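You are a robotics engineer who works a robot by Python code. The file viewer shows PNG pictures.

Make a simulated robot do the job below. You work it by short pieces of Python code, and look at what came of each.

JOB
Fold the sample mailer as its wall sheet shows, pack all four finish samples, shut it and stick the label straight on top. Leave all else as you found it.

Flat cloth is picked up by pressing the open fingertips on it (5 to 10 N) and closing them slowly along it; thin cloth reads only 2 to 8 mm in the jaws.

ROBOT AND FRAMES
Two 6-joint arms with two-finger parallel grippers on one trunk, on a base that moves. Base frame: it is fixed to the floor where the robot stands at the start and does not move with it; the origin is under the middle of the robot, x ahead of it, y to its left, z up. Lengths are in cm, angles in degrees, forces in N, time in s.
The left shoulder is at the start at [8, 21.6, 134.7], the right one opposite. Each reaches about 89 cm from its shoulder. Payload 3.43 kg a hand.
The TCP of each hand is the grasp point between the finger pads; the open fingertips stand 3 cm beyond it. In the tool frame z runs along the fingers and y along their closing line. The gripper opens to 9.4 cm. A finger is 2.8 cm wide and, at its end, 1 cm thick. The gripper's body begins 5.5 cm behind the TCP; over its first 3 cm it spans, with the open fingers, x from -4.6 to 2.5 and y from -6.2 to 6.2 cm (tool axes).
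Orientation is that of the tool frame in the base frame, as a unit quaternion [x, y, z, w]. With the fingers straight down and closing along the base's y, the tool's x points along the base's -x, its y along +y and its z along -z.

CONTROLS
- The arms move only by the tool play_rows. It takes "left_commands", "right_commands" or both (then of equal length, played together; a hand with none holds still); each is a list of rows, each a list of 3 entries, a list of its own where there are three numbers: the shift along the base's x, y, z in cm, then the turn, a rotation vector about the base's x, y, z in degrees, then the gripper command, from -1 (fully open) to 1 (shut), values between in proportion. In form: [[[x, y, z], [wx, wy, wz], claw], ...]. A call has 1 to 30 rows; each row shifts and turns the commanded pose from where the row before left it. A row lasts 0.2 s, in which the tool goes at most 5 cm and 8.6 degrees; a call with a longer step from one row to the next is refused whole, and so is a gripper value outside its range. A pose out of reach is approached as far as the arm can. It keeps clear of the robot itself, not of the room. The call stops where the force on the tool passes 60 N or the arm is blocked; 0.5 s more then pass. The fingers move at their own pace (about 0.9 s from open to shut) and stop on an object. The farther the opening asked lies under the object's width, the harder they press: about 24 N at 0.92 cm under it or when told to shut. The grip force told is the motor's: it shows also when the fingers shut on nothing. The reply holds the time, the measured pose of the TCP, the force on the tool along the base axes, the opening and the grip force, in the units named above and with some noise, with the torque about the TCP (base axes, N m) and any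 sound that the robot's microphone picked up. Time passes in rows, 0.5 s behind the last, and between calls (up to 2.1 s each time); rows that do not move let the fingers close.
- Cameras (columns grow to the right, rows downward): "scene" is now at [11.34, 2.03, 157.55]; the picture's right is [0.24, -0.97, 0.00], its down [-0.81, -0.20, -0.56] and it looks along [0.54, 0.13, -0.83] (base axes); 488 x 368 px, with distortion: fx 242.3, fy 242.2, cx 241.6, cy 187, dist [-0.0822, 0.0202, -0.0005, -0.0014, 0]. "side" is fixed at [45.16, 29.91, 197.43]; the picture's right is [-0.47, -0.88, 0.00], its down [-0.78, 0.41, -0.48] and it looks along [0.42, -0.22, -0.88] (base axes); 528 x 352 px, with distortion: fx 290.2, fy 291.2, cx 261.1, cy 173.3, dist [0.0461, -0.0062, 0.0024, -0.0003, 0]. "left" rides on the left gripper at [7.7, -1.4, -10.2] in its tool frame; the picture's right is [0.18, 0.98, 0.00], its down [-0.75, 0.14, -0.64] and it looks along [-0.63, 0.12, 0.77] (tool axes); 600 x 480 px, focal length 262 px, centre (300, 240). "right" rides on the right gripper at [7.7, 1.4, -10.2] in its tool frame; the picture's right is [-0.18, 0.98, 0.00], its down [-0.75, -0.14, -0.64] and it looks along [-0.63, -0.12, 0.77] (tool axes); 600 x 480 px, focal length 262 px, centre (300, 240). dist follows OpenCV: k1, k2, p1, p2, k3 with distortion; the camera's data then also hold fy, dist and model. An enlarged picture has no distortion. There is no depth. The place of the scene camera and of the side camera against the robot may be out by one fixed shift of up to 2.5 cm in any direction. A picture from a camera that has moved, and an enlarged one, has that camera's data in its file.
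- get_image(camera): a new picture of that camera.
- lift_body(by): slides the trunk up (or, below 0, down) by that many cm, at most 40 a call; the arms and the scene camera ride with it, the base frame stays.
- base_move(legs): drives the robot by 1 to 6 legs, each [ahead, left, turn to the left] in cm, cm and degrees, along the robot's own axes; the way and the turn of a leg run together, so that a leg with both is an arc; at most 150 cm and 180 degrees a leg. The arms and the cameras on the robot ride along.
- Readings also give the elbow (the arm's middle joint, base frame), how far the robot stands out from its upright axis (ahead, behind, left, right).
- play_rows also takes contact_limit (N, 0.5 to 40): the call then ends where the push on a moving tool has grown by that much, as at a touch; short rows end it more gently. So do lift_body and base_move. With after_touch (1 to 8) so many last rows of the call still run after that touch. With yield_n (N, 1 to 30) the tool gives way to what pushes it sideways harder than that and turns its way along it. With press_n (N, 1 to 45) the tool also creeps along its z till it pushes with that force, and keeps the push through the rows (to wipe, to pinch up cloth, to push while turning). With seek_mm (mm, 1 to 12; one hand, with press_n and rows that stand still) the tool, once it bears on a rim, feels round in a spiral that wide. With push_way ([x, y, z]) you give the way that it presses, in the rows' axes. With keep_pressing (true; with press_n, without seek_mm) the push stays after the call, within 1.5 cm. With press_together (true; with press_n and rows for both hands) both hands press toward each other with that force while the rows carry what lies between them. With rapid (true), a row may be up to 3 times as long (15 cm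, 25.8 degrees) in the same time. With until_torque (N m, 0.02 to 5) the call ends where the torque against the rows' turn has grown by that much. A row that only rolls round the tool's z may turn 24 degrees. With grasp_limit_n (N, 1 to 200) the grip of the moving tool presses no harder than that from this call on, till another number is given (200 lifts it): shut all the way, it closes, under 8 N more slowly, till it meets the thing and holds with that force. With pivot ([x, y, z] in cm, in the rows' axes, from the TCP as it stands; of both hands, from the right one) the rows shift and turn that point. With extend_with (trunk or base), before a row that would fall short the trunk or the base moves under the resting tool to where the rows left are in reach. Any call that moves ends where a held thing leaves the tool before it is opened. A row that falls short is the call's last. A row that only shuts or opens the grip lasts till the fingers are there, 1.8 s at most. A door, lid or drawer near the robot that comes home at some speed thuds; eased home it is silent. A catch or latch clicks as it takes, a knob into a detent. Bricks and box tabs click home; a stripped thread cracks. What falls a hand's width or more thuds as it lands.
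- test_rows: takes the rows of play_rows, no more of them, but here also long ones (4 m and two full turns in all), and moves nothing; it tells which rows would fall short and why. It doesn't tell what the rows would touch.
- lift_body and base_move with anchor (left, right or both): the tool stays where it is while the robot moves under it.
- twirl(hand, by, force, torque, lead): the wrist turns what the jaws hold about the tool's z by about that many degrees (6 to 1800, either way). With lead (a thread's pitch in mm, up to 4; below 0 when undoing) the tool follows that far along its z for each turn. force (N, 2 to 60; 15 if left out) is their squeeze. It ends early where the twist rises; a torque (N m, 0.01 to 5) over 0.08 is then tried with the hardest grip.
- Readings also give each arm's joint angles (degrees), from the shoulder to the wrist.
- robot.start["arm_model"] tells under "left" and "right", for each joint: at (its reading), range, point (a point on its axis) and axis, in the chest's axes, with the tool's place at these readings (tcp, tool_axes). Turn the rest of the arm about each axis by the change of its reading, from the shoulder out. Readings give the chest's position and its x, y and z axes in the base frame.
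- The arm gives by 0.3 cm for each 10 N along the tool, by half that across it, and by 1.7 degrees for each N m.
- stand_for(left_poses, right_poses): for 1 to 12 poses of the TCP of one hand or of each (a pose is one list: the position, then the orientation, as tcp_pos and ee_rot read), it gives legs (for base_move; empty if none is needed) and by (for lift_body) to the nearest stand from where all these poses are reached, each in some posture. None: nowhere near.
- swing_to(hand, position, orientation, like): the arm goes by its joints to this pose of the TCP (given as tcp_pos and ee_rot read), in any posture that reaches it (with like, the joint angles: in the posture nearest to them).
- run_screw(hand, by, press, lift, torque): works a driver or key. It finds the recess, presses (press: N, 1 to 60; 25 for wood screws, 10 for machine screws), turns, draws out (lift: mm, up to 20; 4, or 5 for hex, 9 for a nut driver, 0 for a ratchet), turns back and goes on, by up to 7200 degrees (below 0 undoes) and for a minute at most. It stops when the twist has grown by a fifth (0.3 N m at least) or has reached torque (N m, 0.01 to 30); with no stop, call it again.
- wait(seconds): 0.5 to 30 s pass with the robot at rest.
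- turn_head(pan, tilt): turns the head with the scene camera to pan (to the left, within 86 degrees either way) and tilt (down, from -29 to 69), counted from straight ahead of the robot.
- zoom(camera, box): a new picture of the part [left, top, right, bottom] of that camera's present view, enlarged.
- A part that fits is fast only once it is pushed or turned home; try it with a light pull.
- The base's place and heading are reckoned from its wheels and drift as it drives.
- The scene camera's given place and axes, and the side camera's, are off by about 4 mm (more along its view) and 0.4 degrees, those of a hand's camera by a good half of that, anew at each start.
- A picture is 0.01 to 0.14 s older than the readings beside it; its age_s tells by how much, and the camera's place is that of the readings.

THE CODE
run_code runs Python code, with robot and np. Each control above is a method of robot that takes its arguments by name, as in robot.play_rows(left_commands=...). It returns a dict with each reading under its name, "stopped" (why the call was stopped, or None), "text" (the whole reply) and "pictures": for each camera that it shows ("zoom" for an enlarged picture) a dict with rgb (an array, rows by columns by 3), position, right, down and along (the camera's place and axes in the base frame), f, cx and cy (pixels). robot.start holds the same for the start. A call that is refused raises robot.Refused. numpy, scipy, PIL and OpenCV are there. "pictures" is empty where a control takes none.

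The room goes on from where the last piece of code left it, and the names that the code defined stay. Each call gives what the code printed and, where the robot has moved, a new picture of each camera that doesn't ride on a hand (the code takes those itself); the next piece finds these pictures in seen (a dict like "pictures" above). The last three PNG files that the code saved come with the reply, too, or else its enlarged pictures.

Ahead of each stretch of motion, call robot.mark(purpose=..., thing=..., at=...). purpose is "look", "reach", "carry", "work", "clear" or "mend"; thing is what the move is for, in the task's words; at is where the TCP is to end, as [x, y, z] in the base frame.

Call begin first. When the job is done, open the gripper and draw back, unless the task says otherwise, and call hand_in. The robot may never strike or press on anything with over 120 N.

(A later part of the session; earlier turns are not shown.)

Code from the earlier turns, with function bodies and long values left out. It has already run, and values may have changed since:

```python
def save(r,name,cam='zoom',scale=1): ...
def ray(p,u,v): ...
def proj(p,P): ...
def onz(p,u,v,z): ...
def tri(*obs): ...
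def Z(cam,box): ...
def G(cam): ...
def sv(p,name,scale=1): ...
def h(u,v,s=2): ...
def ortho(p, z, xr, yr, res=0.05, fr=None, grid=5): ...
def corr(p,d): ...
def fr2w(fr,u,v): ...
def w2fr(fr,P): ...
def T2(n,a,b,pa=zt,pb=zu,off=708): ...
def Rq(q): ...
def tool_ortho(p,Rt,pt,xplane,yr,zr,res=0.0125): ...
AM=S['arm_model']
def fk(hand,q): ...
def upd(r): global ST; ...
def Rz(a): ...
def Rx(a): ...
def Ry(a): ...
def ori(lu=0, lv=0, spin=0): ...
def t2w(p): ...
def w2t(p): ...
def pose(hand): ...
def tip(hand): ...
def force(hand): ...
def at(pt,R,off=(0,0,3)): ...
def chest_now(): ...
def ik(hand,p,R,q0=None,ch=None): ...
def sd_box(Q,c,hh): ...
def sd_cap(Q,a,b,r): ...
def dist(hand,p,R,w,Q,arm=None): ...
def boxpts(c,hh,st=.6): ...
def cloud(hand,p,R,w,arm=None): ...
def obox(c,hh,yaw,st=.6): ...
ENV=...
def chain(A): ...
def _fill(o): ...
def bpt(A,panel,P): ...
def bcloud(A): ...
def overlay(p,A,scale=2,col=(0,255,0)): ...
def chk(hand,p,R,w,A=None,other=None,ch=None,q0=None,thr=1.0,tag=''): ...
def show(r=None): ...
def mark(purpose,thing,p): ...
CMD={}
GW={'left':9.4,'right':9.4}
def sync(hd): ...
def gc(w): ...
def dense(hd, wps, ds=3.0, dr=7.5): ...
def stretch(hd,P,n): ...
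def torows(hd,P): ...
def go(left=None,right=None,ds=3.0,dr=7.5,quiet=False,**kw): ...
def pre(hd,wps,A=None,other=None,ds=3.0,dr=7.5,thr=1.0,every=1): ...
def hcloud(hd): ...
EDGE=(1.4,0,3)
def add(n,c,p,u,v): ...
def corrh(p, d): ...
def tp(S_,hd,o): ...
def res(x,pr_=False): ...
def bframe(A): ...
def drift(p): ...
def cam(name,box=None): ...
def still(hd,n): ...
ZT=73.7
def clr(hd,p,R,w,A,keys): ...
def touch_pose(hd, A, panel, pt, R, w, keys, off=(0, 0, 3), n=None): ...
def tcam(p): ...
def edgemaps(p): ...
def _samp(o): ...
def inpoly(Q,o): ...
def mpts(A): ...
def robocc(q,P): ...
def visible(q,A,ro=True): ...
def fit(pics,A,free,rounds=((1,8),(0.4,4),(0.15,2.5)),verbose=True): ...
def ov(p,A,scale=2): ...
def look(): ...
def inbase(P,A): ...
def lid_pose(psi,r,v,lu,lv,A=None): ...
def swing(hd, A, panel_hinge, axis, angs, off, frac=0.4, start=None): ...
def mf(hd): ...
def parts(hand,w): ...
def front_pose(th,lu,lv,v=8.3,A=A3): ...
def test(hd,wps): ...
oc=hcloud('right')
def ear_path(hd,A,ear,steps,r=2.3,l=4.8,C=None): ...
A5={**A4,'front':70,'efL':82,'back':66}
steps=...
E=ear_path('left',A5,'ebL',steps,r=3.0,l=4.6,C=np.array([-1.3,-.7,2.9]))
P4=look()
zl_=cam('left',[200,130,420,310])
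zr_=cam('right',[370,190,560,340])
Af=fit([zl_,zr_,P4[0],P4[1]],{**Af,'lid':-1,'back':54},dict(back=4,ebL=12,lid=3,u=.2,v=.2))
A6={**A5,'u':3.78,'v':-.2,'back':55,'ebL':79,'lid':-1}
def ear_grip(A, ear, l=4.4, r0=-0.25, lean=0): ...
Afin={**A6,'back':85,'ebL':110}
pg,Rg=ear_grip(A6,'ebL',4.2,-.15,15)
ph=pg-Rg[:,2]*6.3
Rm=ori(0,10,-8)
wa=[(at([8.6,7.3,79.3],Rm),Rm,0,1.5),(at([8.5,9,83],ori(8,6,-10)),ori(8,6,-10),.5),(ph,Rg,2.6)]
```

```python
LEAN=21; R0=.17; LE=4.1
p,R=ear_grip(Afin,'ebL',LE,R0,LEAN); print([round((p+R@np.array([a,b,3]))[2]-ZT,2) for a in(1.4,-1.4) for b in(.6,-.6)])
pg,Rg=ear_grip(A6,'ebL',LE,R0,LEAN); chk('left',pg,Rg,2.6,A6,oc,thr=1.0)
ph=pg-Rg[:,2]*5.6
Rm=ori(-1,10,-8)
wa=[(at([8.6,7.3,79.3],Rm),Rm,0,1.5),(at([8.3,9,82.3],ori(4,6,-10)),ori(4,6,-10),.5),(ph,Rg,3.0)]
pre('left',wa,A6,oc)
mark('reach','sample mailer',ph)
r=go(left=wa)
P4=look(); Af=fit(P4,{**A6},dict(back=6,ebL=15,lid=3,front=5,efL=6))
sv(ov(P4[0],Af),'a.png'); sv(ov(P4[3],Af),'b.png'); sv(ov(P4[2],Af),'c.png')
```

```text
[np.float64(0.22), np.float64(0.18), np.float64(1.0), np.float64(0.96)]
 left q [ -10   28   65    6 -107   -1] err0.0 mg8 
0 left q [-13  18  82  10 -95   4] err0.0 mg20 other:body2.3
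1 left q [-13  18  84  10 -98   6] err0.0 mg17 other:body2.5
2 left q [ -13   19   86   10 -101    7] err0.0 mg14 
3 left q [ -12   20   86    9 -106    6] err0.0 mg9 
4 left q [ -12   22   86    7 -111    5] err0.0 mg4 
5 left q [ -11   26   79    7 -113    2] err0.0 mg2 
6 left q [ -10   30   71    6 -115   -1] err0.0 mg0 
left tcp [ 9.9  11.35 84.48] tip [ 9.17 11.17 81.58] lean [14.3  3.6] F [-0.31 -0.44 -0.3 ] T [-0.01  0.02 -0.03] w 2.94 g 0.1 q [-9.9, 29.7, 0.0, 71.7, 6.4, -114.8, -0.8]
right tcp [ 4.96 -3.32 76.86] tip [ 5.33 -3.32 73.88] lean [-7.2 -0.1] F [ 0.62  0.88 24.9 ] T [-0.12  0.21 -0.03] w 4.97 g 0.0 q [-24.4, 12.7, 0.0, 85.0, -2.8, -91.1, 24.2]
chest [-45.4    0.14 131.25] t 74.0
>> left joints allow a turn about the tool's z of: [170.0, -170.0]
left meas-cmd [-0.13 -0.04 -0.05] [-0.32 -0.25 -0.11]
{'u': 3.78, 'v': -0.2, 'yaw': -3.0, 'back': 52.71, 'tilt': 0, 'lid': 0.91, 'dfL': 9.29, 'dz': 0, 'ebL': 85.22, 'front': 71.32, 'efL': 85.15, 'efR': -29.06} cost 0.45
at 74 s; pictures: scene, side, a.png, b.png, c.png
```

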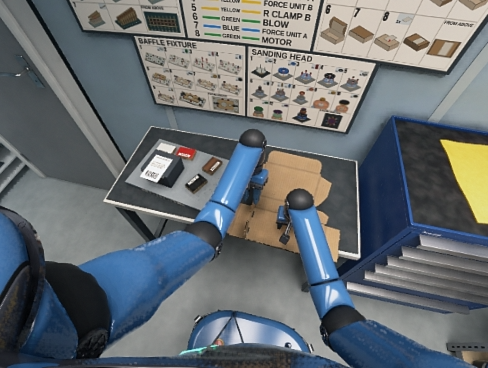

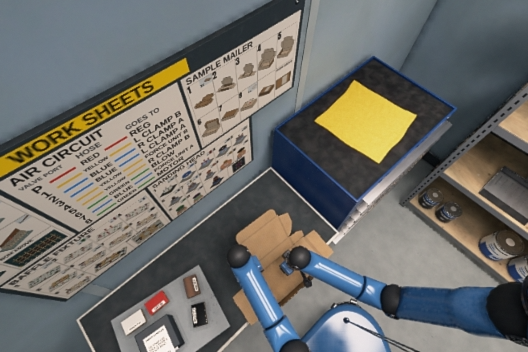

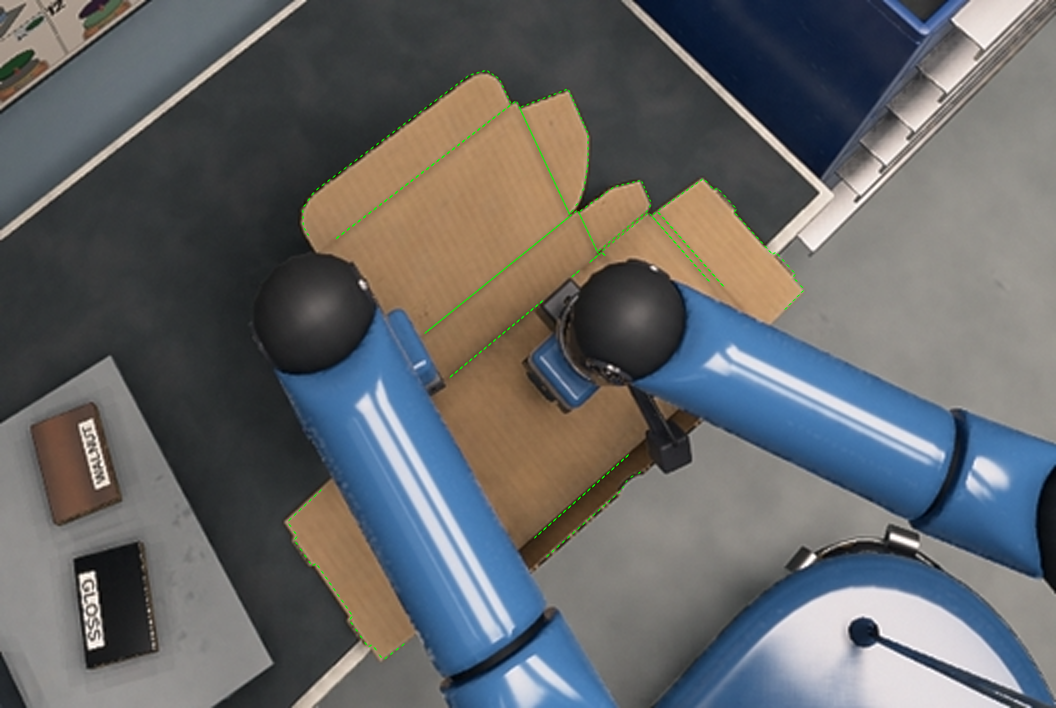

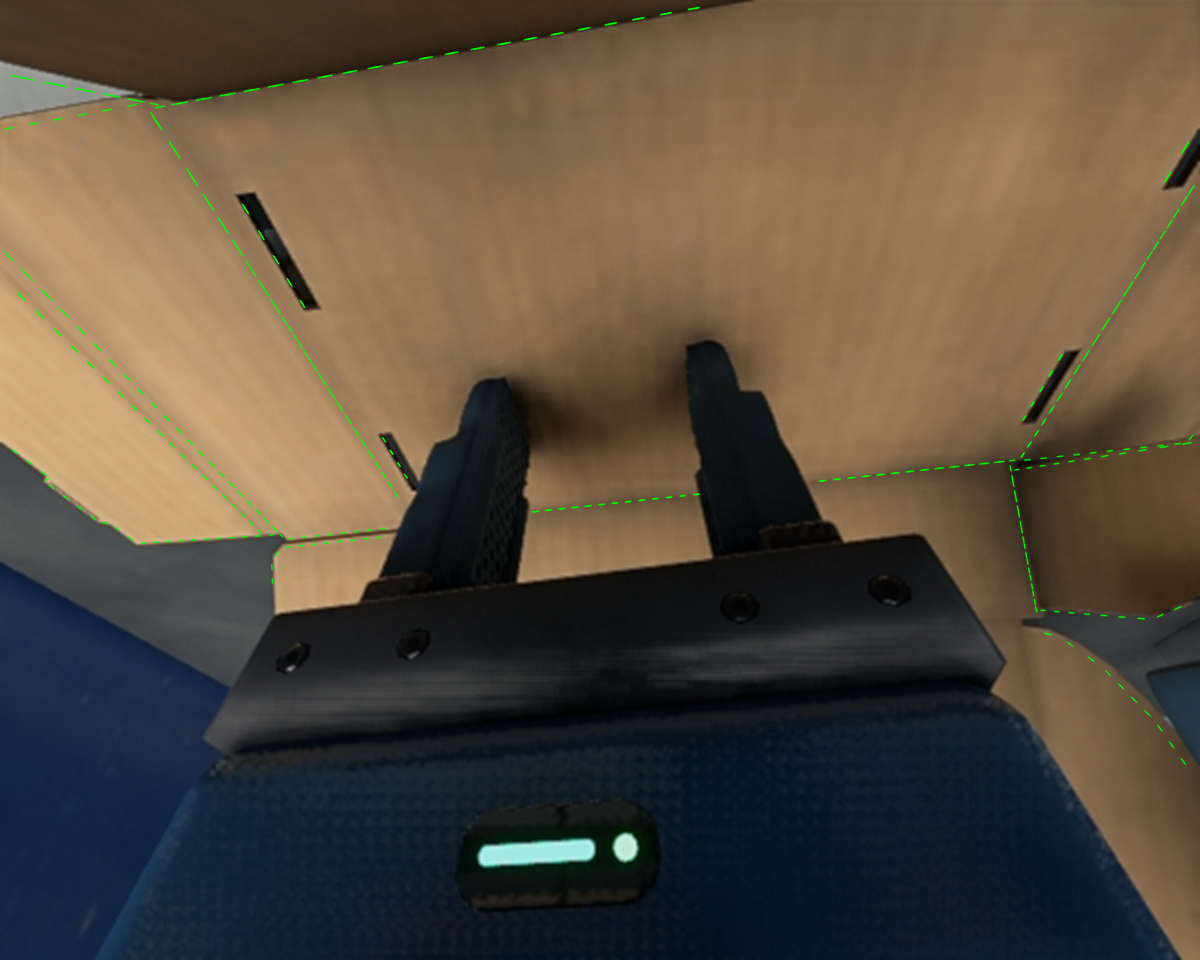

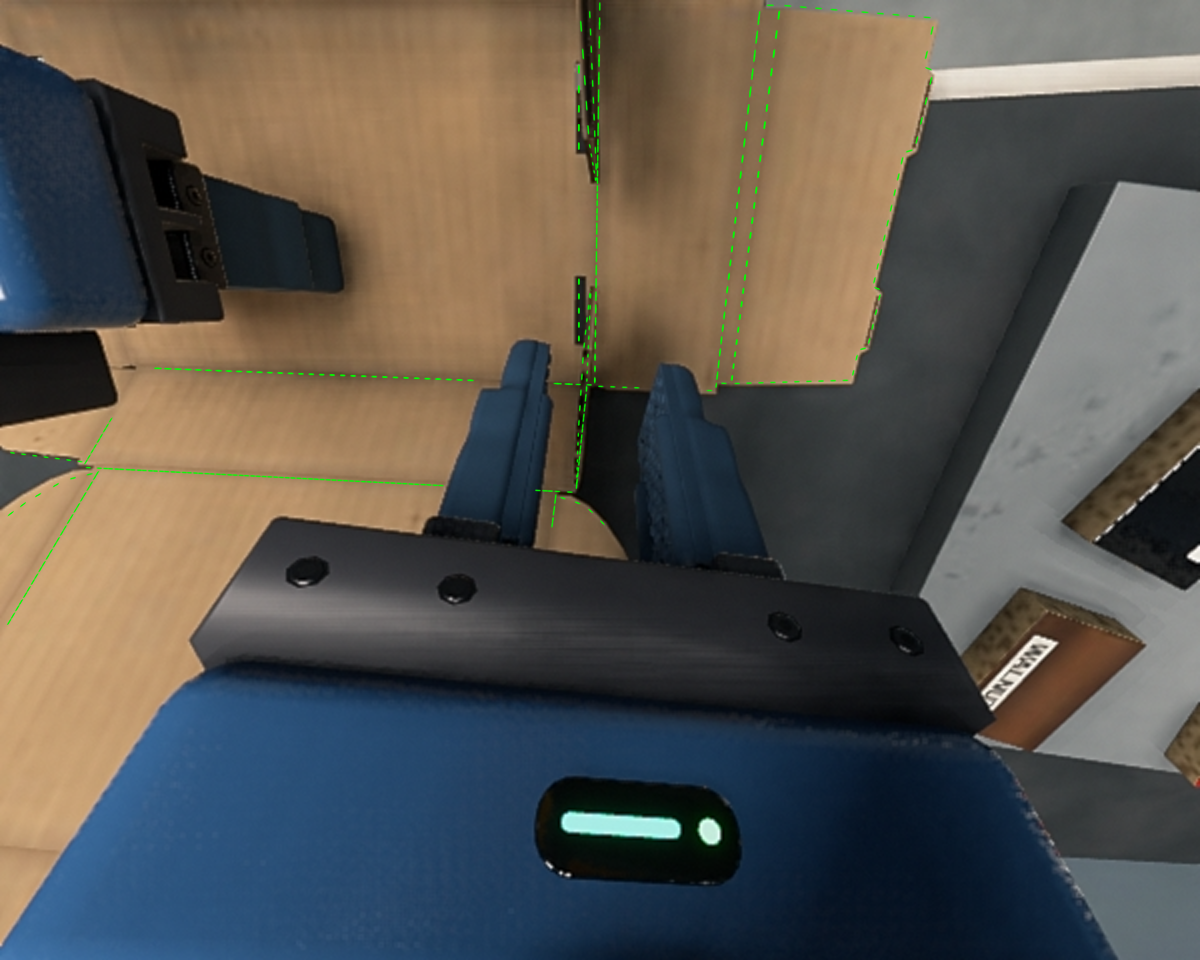

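```python
A6={**Af,'back':53.5,'lid':0}
pg,Rg=ear_grip(A6,'ebL',LE,R0+.1,LEAN)
mark('reach','sample mailer',pg)
go(left=[(pg-Rg[:,2]*3.5,Rg,2.6),(pg,Rg,1.6,1.5)],quiet=True)
r=go(left=[(pg,Rg,0)],quiet=True); show(r)
ww=[]
for th,e in ((60,85),(67,85),(73,86),(79,87),(85,88)):
    p,R=ear_grip({**A6,'back':th,'ebL':e},'ebL',LE,R0+.1,LEAN); ww.append((p,R,0))
chk('left',ww[-1][0],ww[-1][1],.17,{**A6,'back':85,'ebL':88},oc)
mark('work','sample mailer',ww[-1][0])
r=go(left=ww+[ww[-1]]*3); print(mf('left'),mf('right'))
P4=look(); Af=fit(P4,{**A6,'back':85,'ebL':88},dict(back=6,ebL=8,lid=3,front=5,efL=6))
sv(ov(P4[1],Af),'a.png'); sv(ov(P4[3],Af),'b.png'); sv(ov(P4[2],Af),'c.png')
```

```text
left tcp [ 8.74 10.47 79.24] tip [ 7.95 10.41 76.35] lean [15.3  1.1] F [-0.41  2.98  0.9 ] T [0.05 0.01 0.21] w 0.65 g 24.5 q [-12.0, 28.5, 0.0, 64.2, 4.3, -107.5, 5.8]
right tcp [ 4.96 -3.32 76.86] tip [ 5.34 -3.32 73.88] lean [-7.3 -0. ] F [-0.09 -0.8  25.6 ] T [-0.13  0.24  0.01] w 4.97 g 0.0 q [-24.3, 12.7, 0.0, 85.0, -2.9, -91.1, 24.2]
chest [-45.41   0.19 131.26] t 76.0
>> left joints allow a turn about the tool's z of: [170.0, -160.0]
 left q [-16   6  93  -3 -83  11] err0.0 mg32 table:tipa0.3,tipb0.3 | base:tipa0.2,tipb0.2 | ebL:tipa0.1,fina0.1,tipb0.1,finb0.1 | oL:tipa0.2,tipb0.3
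left tcp [ 6.17 10.44 77.33] tip [ 7.   10.34 74.45] lean [-16.1   2. ] F [-1.12  2.63  1.7 ] T [0.01 0.01 0.16] w 0.65 g 23.7 q [-15.8, 5.7, 0.0, 93.5, -2.6, -83.3, 10.9]
right tcp [ 4.96 -3.32 76.86] tip [ 5.34 -3.32 73.88] lean [-7.3 -0. ] F [ 0.24  0.15 25.9 ] T [-0.07  0.25 -0.04] w 4.97 g 0.0 q [-24.4, 12.7, 0.0, 85.0, -2.9, -91.0, 24.3]
chest [-45.44   0.18 131.25] t 77.7
>> left joints allow a turn about the tool's z of: [180.0, -160.0]
left meas-cmd [-0.01  0.03  0.04] [-0.36 -0.19 -0.03]
[-0.54  2.77  2.1 ] [ 0.99  0.61 26.28]
{'u': 3.78, 'v': -0.2, 'yaw': -3.0, 'back': 86.36, 'tilt': 0, 'lid': -2.16, 'dfL': 9.29, 'dz': 0, 'ebL': 83.81, 'front': 68.04, 'efL': 86.74, 'efR': -29.06} cost 0.48
at 78 s; pictures: scene, side, a.png, b.png, c.png
```

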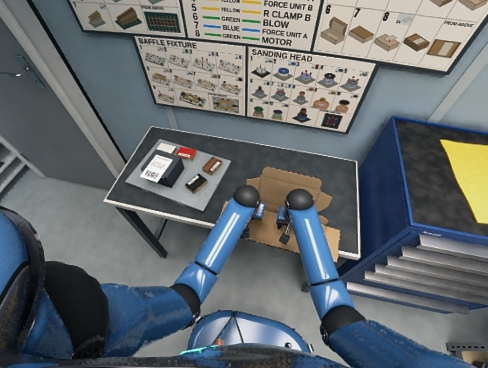

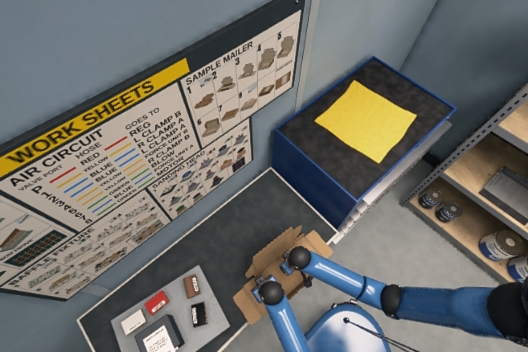

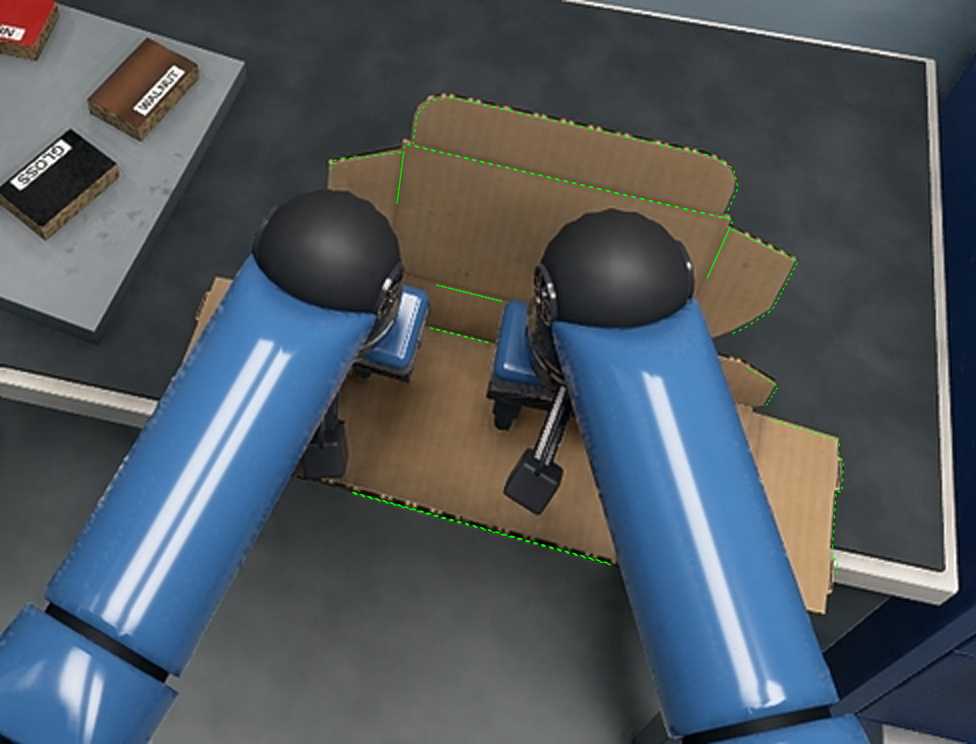

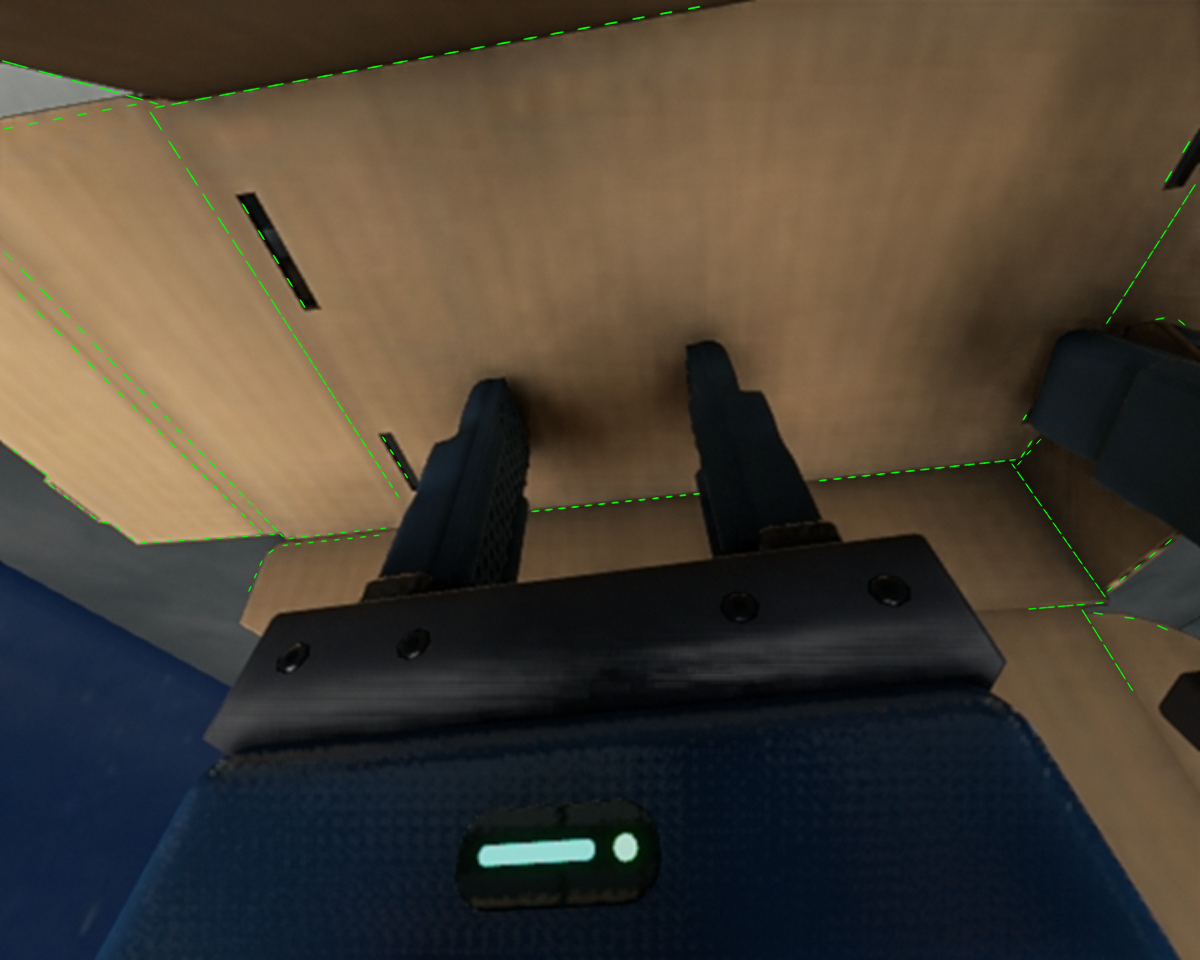

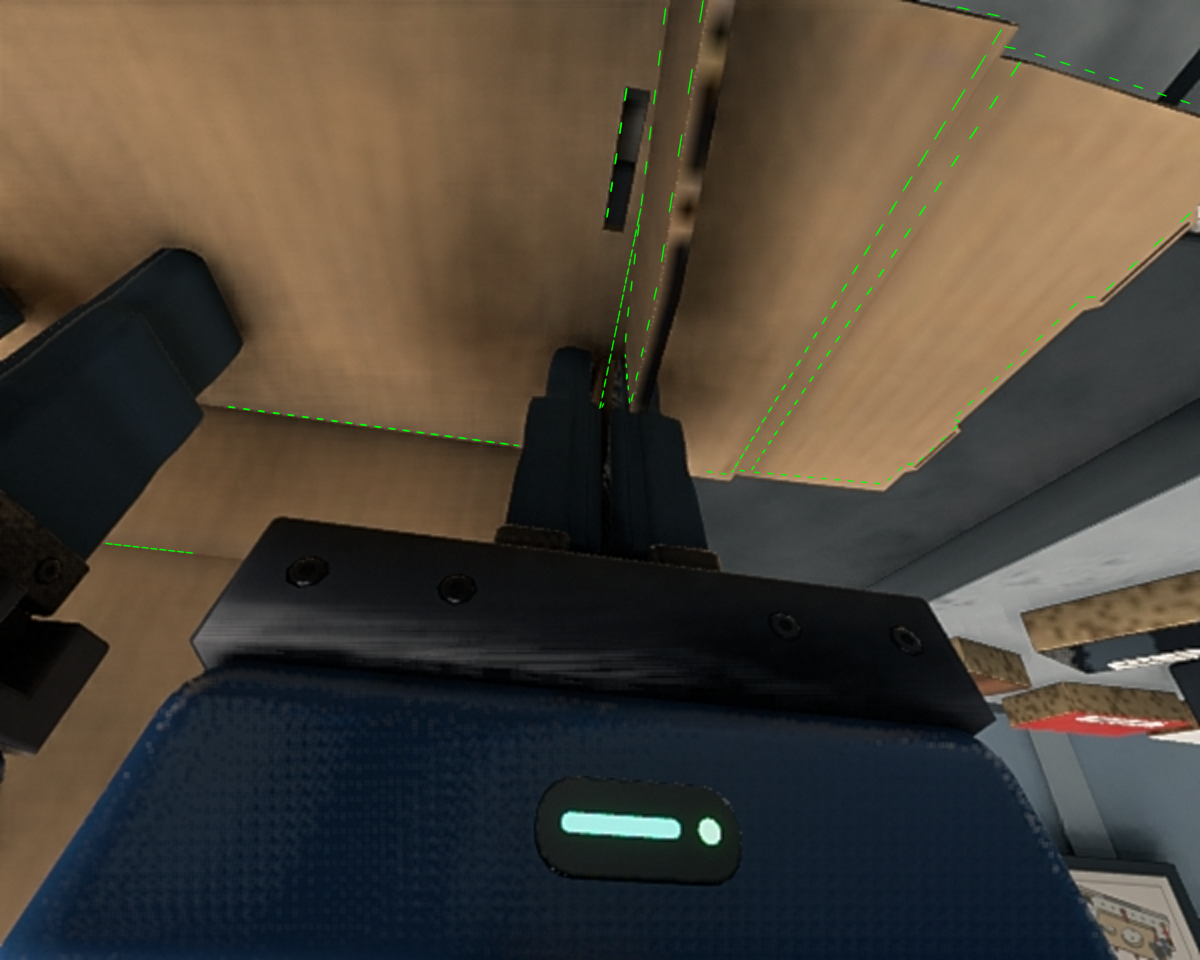

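```python
import inspect
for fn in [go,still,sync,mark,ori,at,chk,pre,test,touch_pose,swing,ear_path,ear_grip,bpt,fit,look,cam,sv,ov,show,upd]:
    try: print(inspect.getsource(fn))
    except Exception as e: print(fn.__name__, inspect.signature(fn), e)
print(Af); print(CMD, GW)
P=look()
sv(ov(P[0],Af),'a',2); sv(ov(P[1],Af),'b',2); sv(ov(P[3],Af),'c',1.5)
```

```text
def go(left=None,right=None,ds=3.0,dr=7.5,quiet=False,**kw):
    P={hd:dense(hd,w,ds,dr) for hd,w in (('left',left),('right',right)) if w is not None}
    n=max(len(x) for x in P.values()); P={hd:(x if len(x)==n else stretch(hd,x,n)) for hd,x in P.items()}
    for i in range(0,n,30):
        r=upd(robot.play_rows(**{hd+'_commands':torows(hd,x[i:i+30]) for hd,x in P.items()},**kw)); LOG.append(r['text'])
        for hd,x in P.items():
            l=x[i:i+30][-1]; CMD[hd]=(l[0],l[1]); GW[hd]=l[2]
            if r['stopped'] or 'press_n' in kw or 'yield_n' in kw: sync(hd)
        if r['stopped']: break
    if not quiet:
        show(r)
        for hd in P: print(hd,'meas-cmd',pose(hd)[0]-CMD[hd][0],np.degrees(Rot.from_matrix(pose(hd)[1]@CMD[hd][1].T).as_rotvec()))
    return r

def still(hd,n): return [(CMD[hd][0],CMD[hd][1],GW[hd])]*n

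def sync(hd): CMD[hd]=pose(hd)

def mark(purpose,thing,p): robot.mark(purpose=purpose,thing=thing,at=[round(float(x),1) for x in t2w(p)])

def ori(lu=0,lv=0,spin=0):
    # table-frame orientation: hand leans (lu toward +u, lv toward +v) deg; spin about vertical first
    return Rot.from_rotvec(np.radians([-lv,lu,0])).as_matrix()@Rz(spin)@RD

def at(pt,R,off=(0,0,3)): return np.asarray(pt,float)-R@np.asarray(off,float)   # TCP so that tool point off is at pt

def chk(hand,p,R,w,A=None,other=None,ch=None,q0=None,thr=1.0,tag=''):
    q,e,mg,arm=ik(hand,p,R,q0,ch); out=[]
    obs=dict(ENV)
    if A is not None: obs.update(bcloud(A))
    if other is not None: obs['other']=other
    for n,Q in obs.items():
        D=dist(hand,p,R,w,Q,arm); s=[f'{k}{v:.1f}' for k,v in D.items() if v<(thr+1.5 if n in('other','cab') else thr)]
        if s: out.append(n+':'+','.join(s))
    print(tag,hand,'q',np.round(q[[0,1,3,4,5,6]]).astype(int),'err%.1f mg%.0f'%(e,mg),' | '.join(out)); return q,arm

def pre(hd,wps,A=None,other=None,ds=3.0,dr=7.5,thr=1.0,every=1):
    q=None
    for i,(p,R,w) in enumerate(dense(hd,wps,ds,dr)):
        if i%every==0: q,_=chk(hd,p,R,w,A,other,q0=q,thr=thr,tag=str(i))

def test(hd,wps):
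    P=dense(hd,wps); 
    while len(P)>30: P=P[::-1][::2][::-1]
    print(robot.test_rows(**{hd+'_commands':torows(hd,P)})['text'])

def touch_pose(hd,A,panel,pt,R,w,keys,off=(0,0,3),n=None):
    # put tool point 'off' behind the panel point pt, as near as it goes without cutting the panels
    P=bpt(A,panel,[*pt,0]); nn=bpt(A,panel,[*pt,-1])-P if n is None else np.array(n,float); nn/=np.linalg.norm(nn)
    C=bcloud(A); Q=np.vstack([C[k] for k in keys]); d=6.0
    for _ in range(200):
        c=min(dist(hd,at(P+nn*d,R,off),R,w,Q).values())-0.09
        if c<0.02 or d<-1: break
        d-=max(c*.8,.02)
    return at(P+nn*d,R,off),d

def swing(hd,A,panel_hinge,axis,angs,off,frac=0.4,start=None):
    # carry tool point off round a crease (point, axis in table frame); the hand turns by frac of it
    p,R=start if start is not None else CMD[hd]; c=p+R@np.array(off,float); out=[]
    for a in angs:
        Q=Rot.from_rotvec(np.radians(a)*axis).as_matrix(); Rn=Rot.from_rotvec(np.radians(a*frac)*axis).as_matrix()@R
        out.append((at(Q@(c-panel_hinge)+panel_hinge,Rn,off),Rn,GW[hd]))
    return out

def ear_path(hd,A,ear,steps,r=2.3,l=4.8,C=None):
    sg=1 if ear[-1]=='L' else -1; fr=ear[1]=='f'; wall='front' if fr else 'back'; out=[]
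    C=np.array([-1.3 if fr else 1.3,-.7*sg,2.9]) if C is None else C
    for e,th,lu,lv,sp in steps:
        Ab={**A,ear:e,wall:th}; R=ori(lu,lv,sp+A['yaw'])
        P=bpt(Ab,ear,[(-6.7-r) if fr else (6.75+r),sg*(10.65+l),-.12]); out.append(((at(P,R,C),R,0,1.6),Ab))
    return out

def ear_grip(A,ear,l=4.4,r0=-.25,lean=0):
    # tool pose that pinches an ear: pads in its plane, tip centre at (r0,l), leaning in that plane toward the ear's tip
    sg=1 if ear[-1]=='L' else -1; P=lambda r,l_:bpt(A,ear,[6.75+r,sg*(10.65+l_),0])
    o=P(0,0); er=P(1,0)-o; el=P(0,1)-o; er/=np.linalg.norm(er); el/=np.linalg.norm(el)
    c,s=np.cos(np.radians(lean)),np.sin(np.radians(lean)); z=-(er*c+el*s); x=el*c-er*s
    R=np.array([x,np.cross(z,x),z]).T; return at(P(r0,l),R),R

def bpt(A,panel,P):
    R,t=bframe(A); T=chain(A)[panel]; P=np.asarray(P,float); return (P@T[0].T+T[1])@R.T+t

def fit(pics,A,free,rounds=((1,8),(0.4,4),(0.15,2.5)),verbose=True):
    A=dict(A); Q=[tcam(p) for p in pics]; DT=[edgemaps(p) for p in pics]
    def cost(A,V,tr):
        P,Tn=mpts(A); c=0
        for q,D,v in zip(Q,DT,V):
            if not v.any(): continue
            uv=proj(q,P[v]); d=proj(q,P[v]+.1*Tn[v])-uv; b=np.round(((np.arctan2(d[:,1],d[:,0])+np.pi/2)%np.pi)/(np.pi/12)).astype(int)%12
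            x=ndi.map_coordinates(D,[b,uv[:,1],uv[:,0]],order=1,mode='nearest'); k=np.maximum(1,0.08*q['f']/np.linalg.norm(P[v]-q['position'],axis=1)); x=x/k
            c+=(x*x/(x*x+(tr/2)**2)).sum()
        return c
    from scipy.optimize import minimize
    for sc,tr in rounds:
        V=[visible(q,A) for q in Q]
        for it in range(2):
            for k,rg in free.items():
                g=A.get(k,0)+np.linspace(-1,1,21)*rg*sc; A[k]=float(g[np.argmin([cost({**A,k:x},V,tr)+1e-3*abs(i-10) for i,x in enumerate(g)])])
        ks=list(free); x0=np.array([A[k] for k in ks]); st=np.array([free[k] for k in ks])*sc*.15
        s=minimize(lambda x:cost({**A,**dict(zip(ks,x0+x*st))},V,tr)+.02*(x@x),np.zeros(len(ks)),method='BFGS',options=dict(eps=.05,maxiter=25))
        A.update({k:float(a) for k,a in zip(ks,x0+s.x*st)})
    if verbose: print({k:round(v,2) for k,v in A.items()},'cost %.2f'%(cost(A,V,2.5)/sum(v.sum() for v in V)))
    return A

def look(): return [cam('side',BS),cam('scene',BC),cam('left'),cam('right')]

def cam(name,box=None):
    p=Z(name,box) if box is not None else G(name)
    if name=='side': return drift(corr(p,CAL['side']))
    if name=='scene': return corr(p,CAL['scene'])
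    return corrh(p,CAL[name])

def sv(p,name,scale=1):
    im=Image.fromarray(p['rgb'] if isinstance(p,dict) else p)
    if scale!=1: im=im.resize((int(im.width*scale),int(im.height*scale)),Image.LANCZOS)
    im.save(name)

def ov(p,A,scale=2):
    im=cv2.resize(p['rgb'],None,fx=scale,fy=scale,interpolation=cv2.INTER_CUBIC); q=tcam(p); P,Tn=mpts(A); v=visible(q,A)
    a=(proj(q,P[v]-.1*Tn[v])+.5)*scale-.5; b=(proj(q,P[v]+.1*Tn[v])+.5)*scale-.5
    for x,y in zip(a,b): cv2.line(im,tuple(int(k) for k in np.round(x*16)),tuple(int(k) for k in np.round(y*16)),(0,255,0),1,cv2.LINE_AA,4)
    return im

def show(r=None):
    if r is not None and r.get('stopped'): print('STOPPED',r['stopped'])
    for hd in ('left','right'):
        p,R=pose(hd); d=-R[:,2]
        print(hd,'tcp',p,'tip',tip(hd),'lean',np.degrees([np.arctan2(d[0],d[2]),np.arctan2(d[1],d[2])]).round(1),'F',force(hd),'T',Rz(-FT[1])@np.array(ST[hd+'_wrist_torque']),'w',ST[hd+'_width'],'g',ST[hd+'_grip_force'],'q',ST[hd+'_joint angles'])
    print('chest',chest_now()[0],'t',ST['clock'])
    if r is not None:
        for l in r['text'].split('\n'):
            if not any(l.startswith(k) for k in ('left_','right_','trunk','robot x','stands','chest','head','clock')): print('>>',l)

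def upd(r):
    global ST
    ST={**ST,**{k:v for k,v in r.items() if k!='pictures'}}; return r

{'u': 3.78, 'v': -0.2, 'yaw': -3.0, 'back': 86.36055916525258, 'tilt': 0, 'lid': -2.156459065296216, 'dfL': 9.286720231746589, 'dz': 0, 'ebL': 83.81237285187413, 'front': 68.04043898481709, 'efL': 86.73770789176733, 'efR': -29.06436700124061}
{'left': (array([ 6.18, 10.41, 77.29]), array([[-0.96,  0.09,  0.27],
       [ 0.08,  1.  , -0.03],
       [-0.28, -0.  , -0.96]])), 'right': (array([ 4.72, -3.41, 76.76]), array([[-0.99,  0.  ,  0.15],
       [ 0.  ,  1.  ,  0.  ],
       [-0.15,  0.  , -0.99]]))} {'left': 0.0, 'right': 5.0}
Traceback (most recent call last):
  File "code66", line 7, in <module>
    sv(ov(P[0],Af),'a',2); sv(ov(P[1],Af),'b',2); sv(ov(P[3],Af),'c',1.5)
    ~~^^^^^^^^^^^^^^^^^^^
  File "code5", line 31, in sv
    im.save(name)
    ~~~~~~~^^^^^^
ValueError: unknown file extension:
at 78 s; pictures: 203_zoom.png, 204_zoom.png
```

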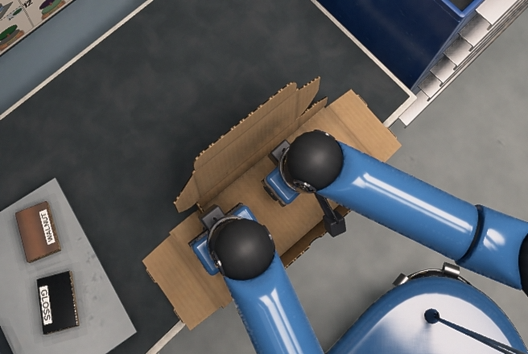

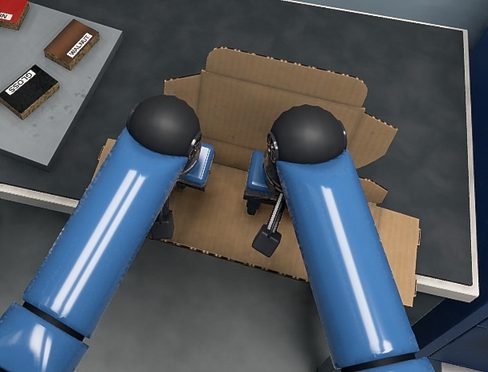

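```python
sv(ov(P[0],Af),'a.png'); sv(ov(P[2],Af,1.5),'b.png'); sv(ov(P[3],Af,1.5),'c.png')
print(list(ENV))
```

```text
['table', 'cab', 'tray', 'disp', 'label', 'wal', 'gloss', 'satin', 'primer']
at 78 s; pictures: a.png, b.png, c.png
```

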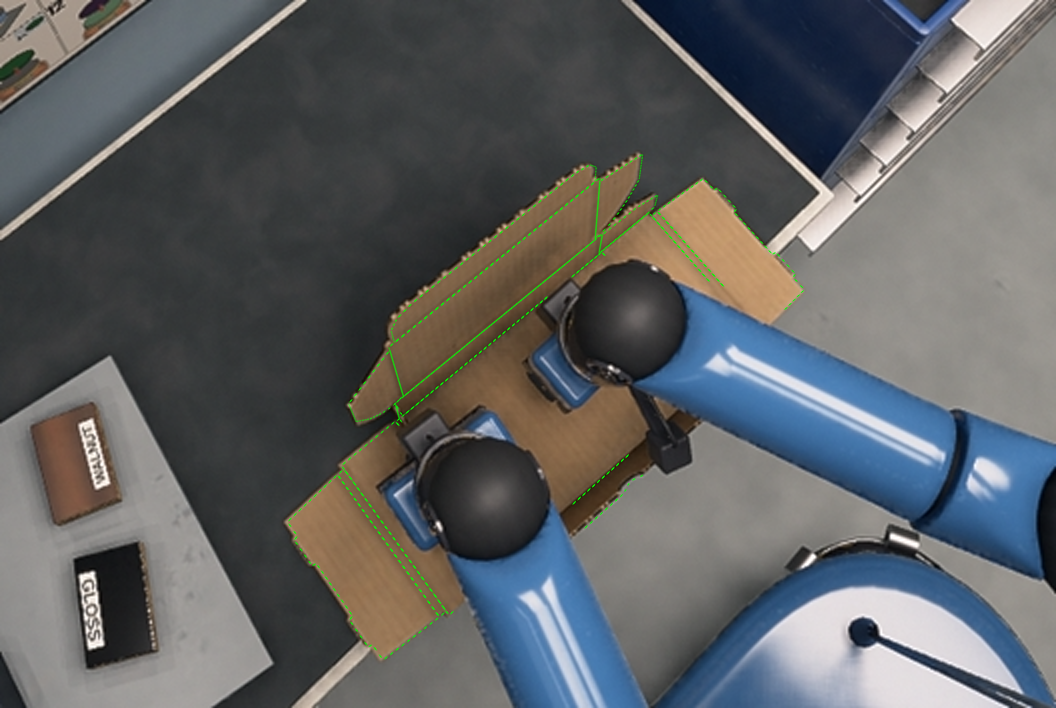

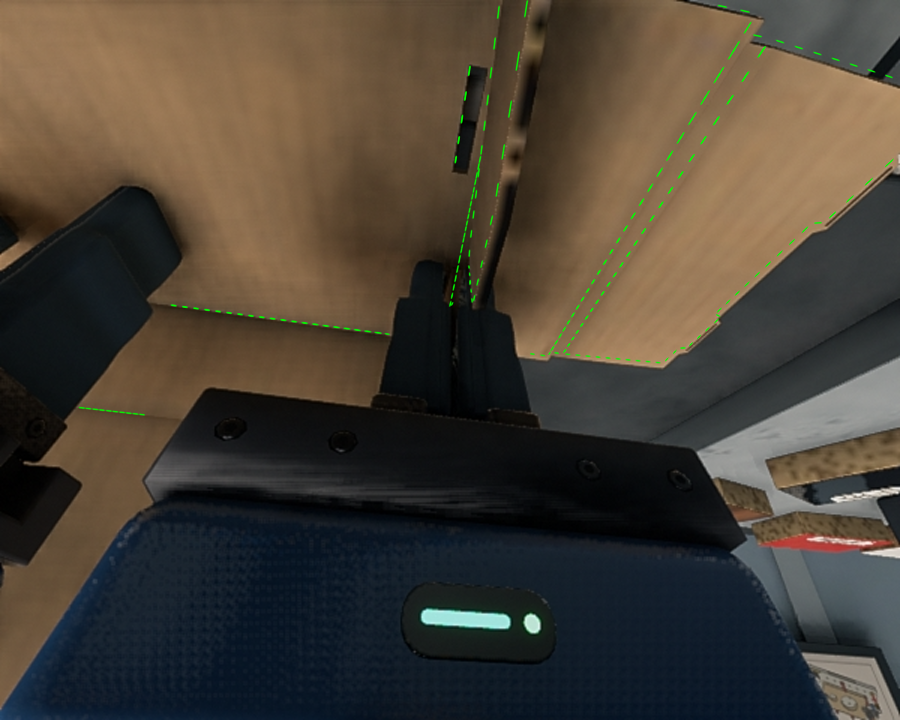

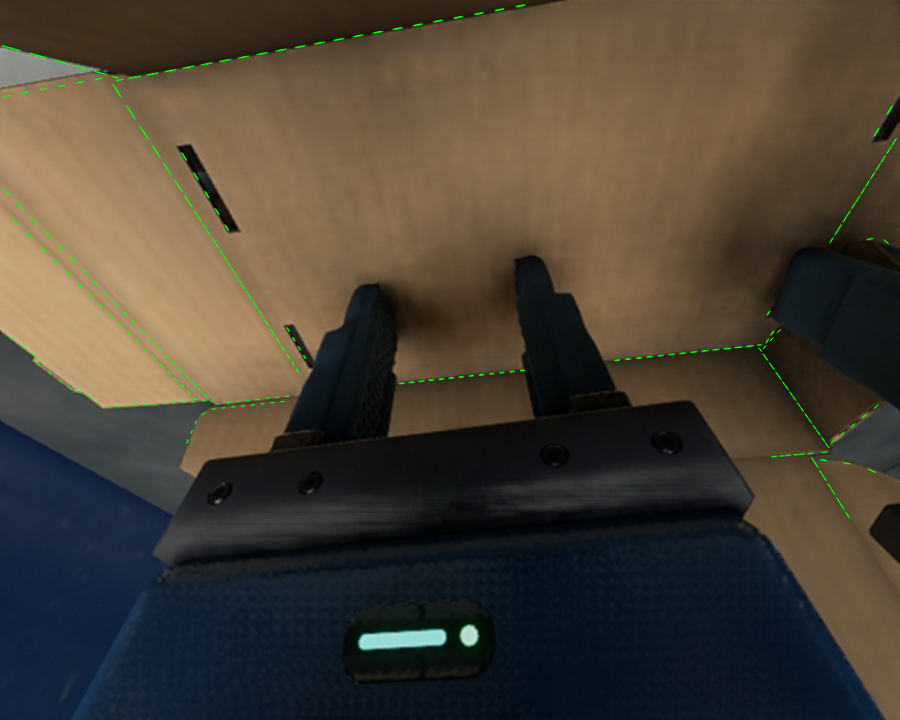

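```python
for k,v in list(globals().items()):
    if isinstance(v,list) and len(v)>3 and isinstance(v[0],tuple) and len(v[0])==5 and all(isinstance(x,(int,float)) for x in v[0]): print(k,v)
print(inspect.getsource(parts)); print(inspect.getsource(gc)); print(A6)
print({h_:AM[h_]['range'] for h_ in ('left','right')})
show()
import glob; print(sorted(glob.glob('*'))[-10:])
import linecache
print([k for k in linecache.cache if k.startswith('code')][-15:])
```

```text
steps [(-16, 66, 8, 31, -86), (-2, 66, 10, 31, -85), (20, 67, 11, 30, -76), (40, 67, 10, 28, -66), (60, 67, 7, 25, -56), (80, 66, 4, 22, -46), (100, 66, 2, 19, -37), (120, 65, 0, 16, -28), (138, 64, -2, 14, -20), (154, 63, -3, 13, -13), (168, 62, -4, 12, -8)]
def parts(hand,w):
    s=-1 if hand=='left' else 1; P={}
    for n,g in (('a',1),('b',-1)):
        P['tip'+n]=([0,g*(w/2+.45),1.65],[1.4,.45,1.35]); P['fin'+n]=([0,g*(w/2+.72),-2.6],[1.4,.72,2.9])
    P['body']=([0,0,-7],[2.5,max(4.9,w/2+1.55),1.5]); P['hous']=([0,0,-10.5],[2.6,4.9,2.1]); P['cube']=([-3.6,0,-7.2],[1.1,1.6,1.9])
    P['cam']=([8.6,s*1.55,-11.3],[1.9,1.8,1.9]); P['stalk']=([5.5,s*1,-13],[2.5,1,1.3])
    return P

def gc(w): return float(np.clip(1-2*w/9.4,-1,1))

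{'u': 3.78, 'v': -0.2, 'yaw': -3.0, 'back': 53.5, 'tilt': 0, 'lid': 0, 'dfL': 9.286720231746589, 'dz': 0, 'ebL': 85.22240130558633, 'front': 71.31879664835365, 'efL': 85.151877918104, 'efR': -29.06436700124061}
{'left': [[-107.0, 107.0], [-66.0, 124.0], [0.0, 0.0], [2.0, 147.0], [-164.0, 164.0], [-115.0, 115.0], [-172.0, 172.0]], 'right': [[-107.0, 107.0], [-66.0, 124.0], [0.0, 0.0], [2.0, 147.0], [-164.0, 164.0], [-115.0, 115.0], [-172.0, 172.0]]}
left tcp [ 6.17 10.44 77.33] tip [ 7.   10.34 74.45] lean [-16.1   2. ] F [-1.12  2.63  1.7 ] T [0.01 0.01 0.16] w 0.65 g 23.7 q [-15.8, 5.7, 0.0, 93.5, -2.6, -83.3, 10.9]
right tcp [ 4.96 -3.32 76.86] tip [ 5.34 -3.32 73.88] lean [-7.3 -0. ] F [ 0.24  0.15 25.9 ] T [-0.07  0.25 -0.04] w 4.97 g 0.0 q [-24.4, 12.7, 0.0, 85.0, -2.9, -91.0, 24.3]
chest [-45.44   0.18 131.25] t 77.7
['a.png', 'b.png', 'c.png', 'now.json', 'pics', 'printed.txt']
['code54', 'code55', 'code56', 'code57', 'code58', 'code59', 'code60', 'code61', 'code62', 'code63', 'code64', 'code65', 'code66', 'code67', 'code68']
at 78 s; pictures: none, as the robot has not moved
```

```python
A7={**Af,'back':86,'lid':-1,'front':72,'efL':86,'ebL':86,'efR':-29}
ol=hcloud('left')
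sf=[(-50,72,-26,-4,-40),(-30,73,-26,-4,-35),(-10,77,-25,-7,-24),(10,80,-24,-10,-12),(30,80,-22,-13,0),(50,80,-19,-15,12),(70,80,-16,-16,24),(90,79,-13,-16,36),(110,78,-10,-15,48),(130,76,-7,-13,60),(149,74,-5,-11,70),(166,72,-4,-9,78)]
E=ear_path('right',A7,'efR',sf)
for (w_,Ab),s in zip(E,sf): chk('right',w_[0],w_[1],0,Ab if s[0]>-40 else A7,ol,tag='%d %s'%(s[0],w_[0]+3*w_[1][:,2]),thr=.6)
sync('right'); p0,R0_=CMD['right']
Rm=ori(-14,-2,-18); Rn=ori(-22,-4,-36)
wa=[(p0+[0,-.3,2],R0_,4),(at([0,-7,81.5],Rm),Rm,2),(at([-8,-12,81],Rn),Rn,0),(E[0][0][0]+[-1,.3,2],E[0][0][1],0),E[0][0]]
pre('right',wa,A7,ol,thr=1.2)
```

```text
-50 [ -9.03 -12.72  74.12] right q [-22 -26 119  -6 -68  66] err0.0 mg28 
-30 [ -7.91 -14.    74.53] right q [-17 -25 119  -4 -68  56] err0.0 mg28 efR:tipa0.0,fina0.5,tipb0.1
-10 [ -6.36 -14.94  75.08] right q [-10 -23 119   3 -70  37] err0.0 mg28 efR:tipa-0.0,fina0.6,tipb0.2
10 [ -4.6  -15.36  75.43] right q [ -5 -19 117   8 -73  19] err0.0 mg30 efR:tipa-0.0,tipb0.3
30 [ -2.95 -15.18  75.7 ] right q [ -2 -16 115  12 -77   5] err0.0 mg32 efR:tipa-0.0,tipb0.4
50 [ -1.49 -14.48  75.95] right q [ -2 -11 112  14 -81  -7] err0.0 mg34 efR:tipa-0.0,fina0.6,tipb0.5
70 [ -0.39 -13.34  76.14] right q [ -3  -8 109  15 -85 -17] err0.0 mg30 efR:tipa-0.0,fina0.5,tipb0.5
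90 [  0.19 -11.92  76.33] right q [ -5  -5 107  15 -88 -26] err0.0 mg27 efR:tipa-0.0,fina0.4
110 [  0.24 -10.41  76.42] right q [ -8  -2 106  13 -91 -35] err0.0 mg24 efR:tipa-0.0,fina0.4
130 [-0.28 -8.99 76.46] right q [-12  -1 105  11 -94 -43] err0.0 mg21 efR:tipa-0.0,fina0.3
149 [-1.21 -7.9  76.32] right q [-15   0 104   9 -96 -50] err0.0 mg19 efR:tipa-0.1,fina0.2
166 [-2.3  -7.24 76.05] right q [-17  -1 105   8 -98 -56] err0.0 mg17 front:tipa0.4,fina0.6 | efR:tipa-0.1,fina0.1
0 right q [-24  13  88  -3 -94  24] err0.0 mg21 
1 right q [-24   8  97  -3 -96  29] err0.0 mg19 
2 right q [-23   4 105  -3 -98  35] err0.0 mg17 
3 right q [ -23    0  113   -4 -100   40] err0.0 mg15 
4 right q [-23  -5 118  -3 -97  44] err0.0 mg18 
5 right q [-22 -10 122  -4 -94  48] err0.0 mg21 
6 right q [-21 -15 126  -4 -91  52] err0.0 mg21 
7 right q [-21 -21 129  -4 -87  56] err0.0 mg18 
8 right q [-22 -24 127  -5 -79  61] err0.0 mg20 
9 right q [-24 -27 124  -7 -71  67] err0.0 mg23 
10 right q [-23 -27 121  -6 -69  66] err0.0 mg26 
11 right q [-22 -26 119  -6 -68  66] err0.0 mg28
at 78 s; pictures: none, as the robot has not moved
```

```python
CMD['right']=(p0-[0,0,.45],R0_)
mark('reach','sample mailer',wa[-1][0])
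r=go(right=wa,dr=8.4); 
P4=look(); Af=fit(P4,{**A7},dict(u=.6,v=.6,yaw=3,back=4,ebL=6,lid=3,front=6,efL=6,efR=8))
sv(ov(P4[0],Af),'a.png'); sv(ov(P4[1],Af),'b.png'); sv(ov(P4[2],Af,1.5),'c.png')
```

```text
left tcp [ 6.27 10.24 77.24] tip [ 7.11 10.14 74.36] lean [-16.2   2. ] F [1.21 0.74 3.4 ] T [-0.   -0.14  0.08] w 0.65 g 24.5 q [-15.9, 5.6, 0.0, 93.6, -2.6, -83.1, 10.7]
right tcp [-10.46 -13.35  76.04] tip [ -9.16 -13.15  73.34] lean [-25.7  -4.3] F [ 0.71 -0.48  0.6 ] T [0. 0. 0.] w 0.01 g 16.9 q [-20.5, -26.6, 0.0, 118.5, -5.3, -66.4, 64.4]
chest [-44.99   0.19 131.12] t 80.6
>> right joints allow a turn about the tool's z of: [100.0, -230.0]
right meas-cmd [-0.11 -0.43 -0.77] [0.05 0.33 0.  ]
{'u': 3.93, 'v': 0.03, 'yaw': -4.1, 'back': 86.89, 'tilt': 0, 'lid': -1.93, 'dfL': 9.29, 'dz': 0, 'ebL': 88.27, 'front': 69.26, 'efL': 89.12, 'efR': -29.61} cost 0.44
at 81 s; pictures: scene, side, a.png, b.png, c.png
```

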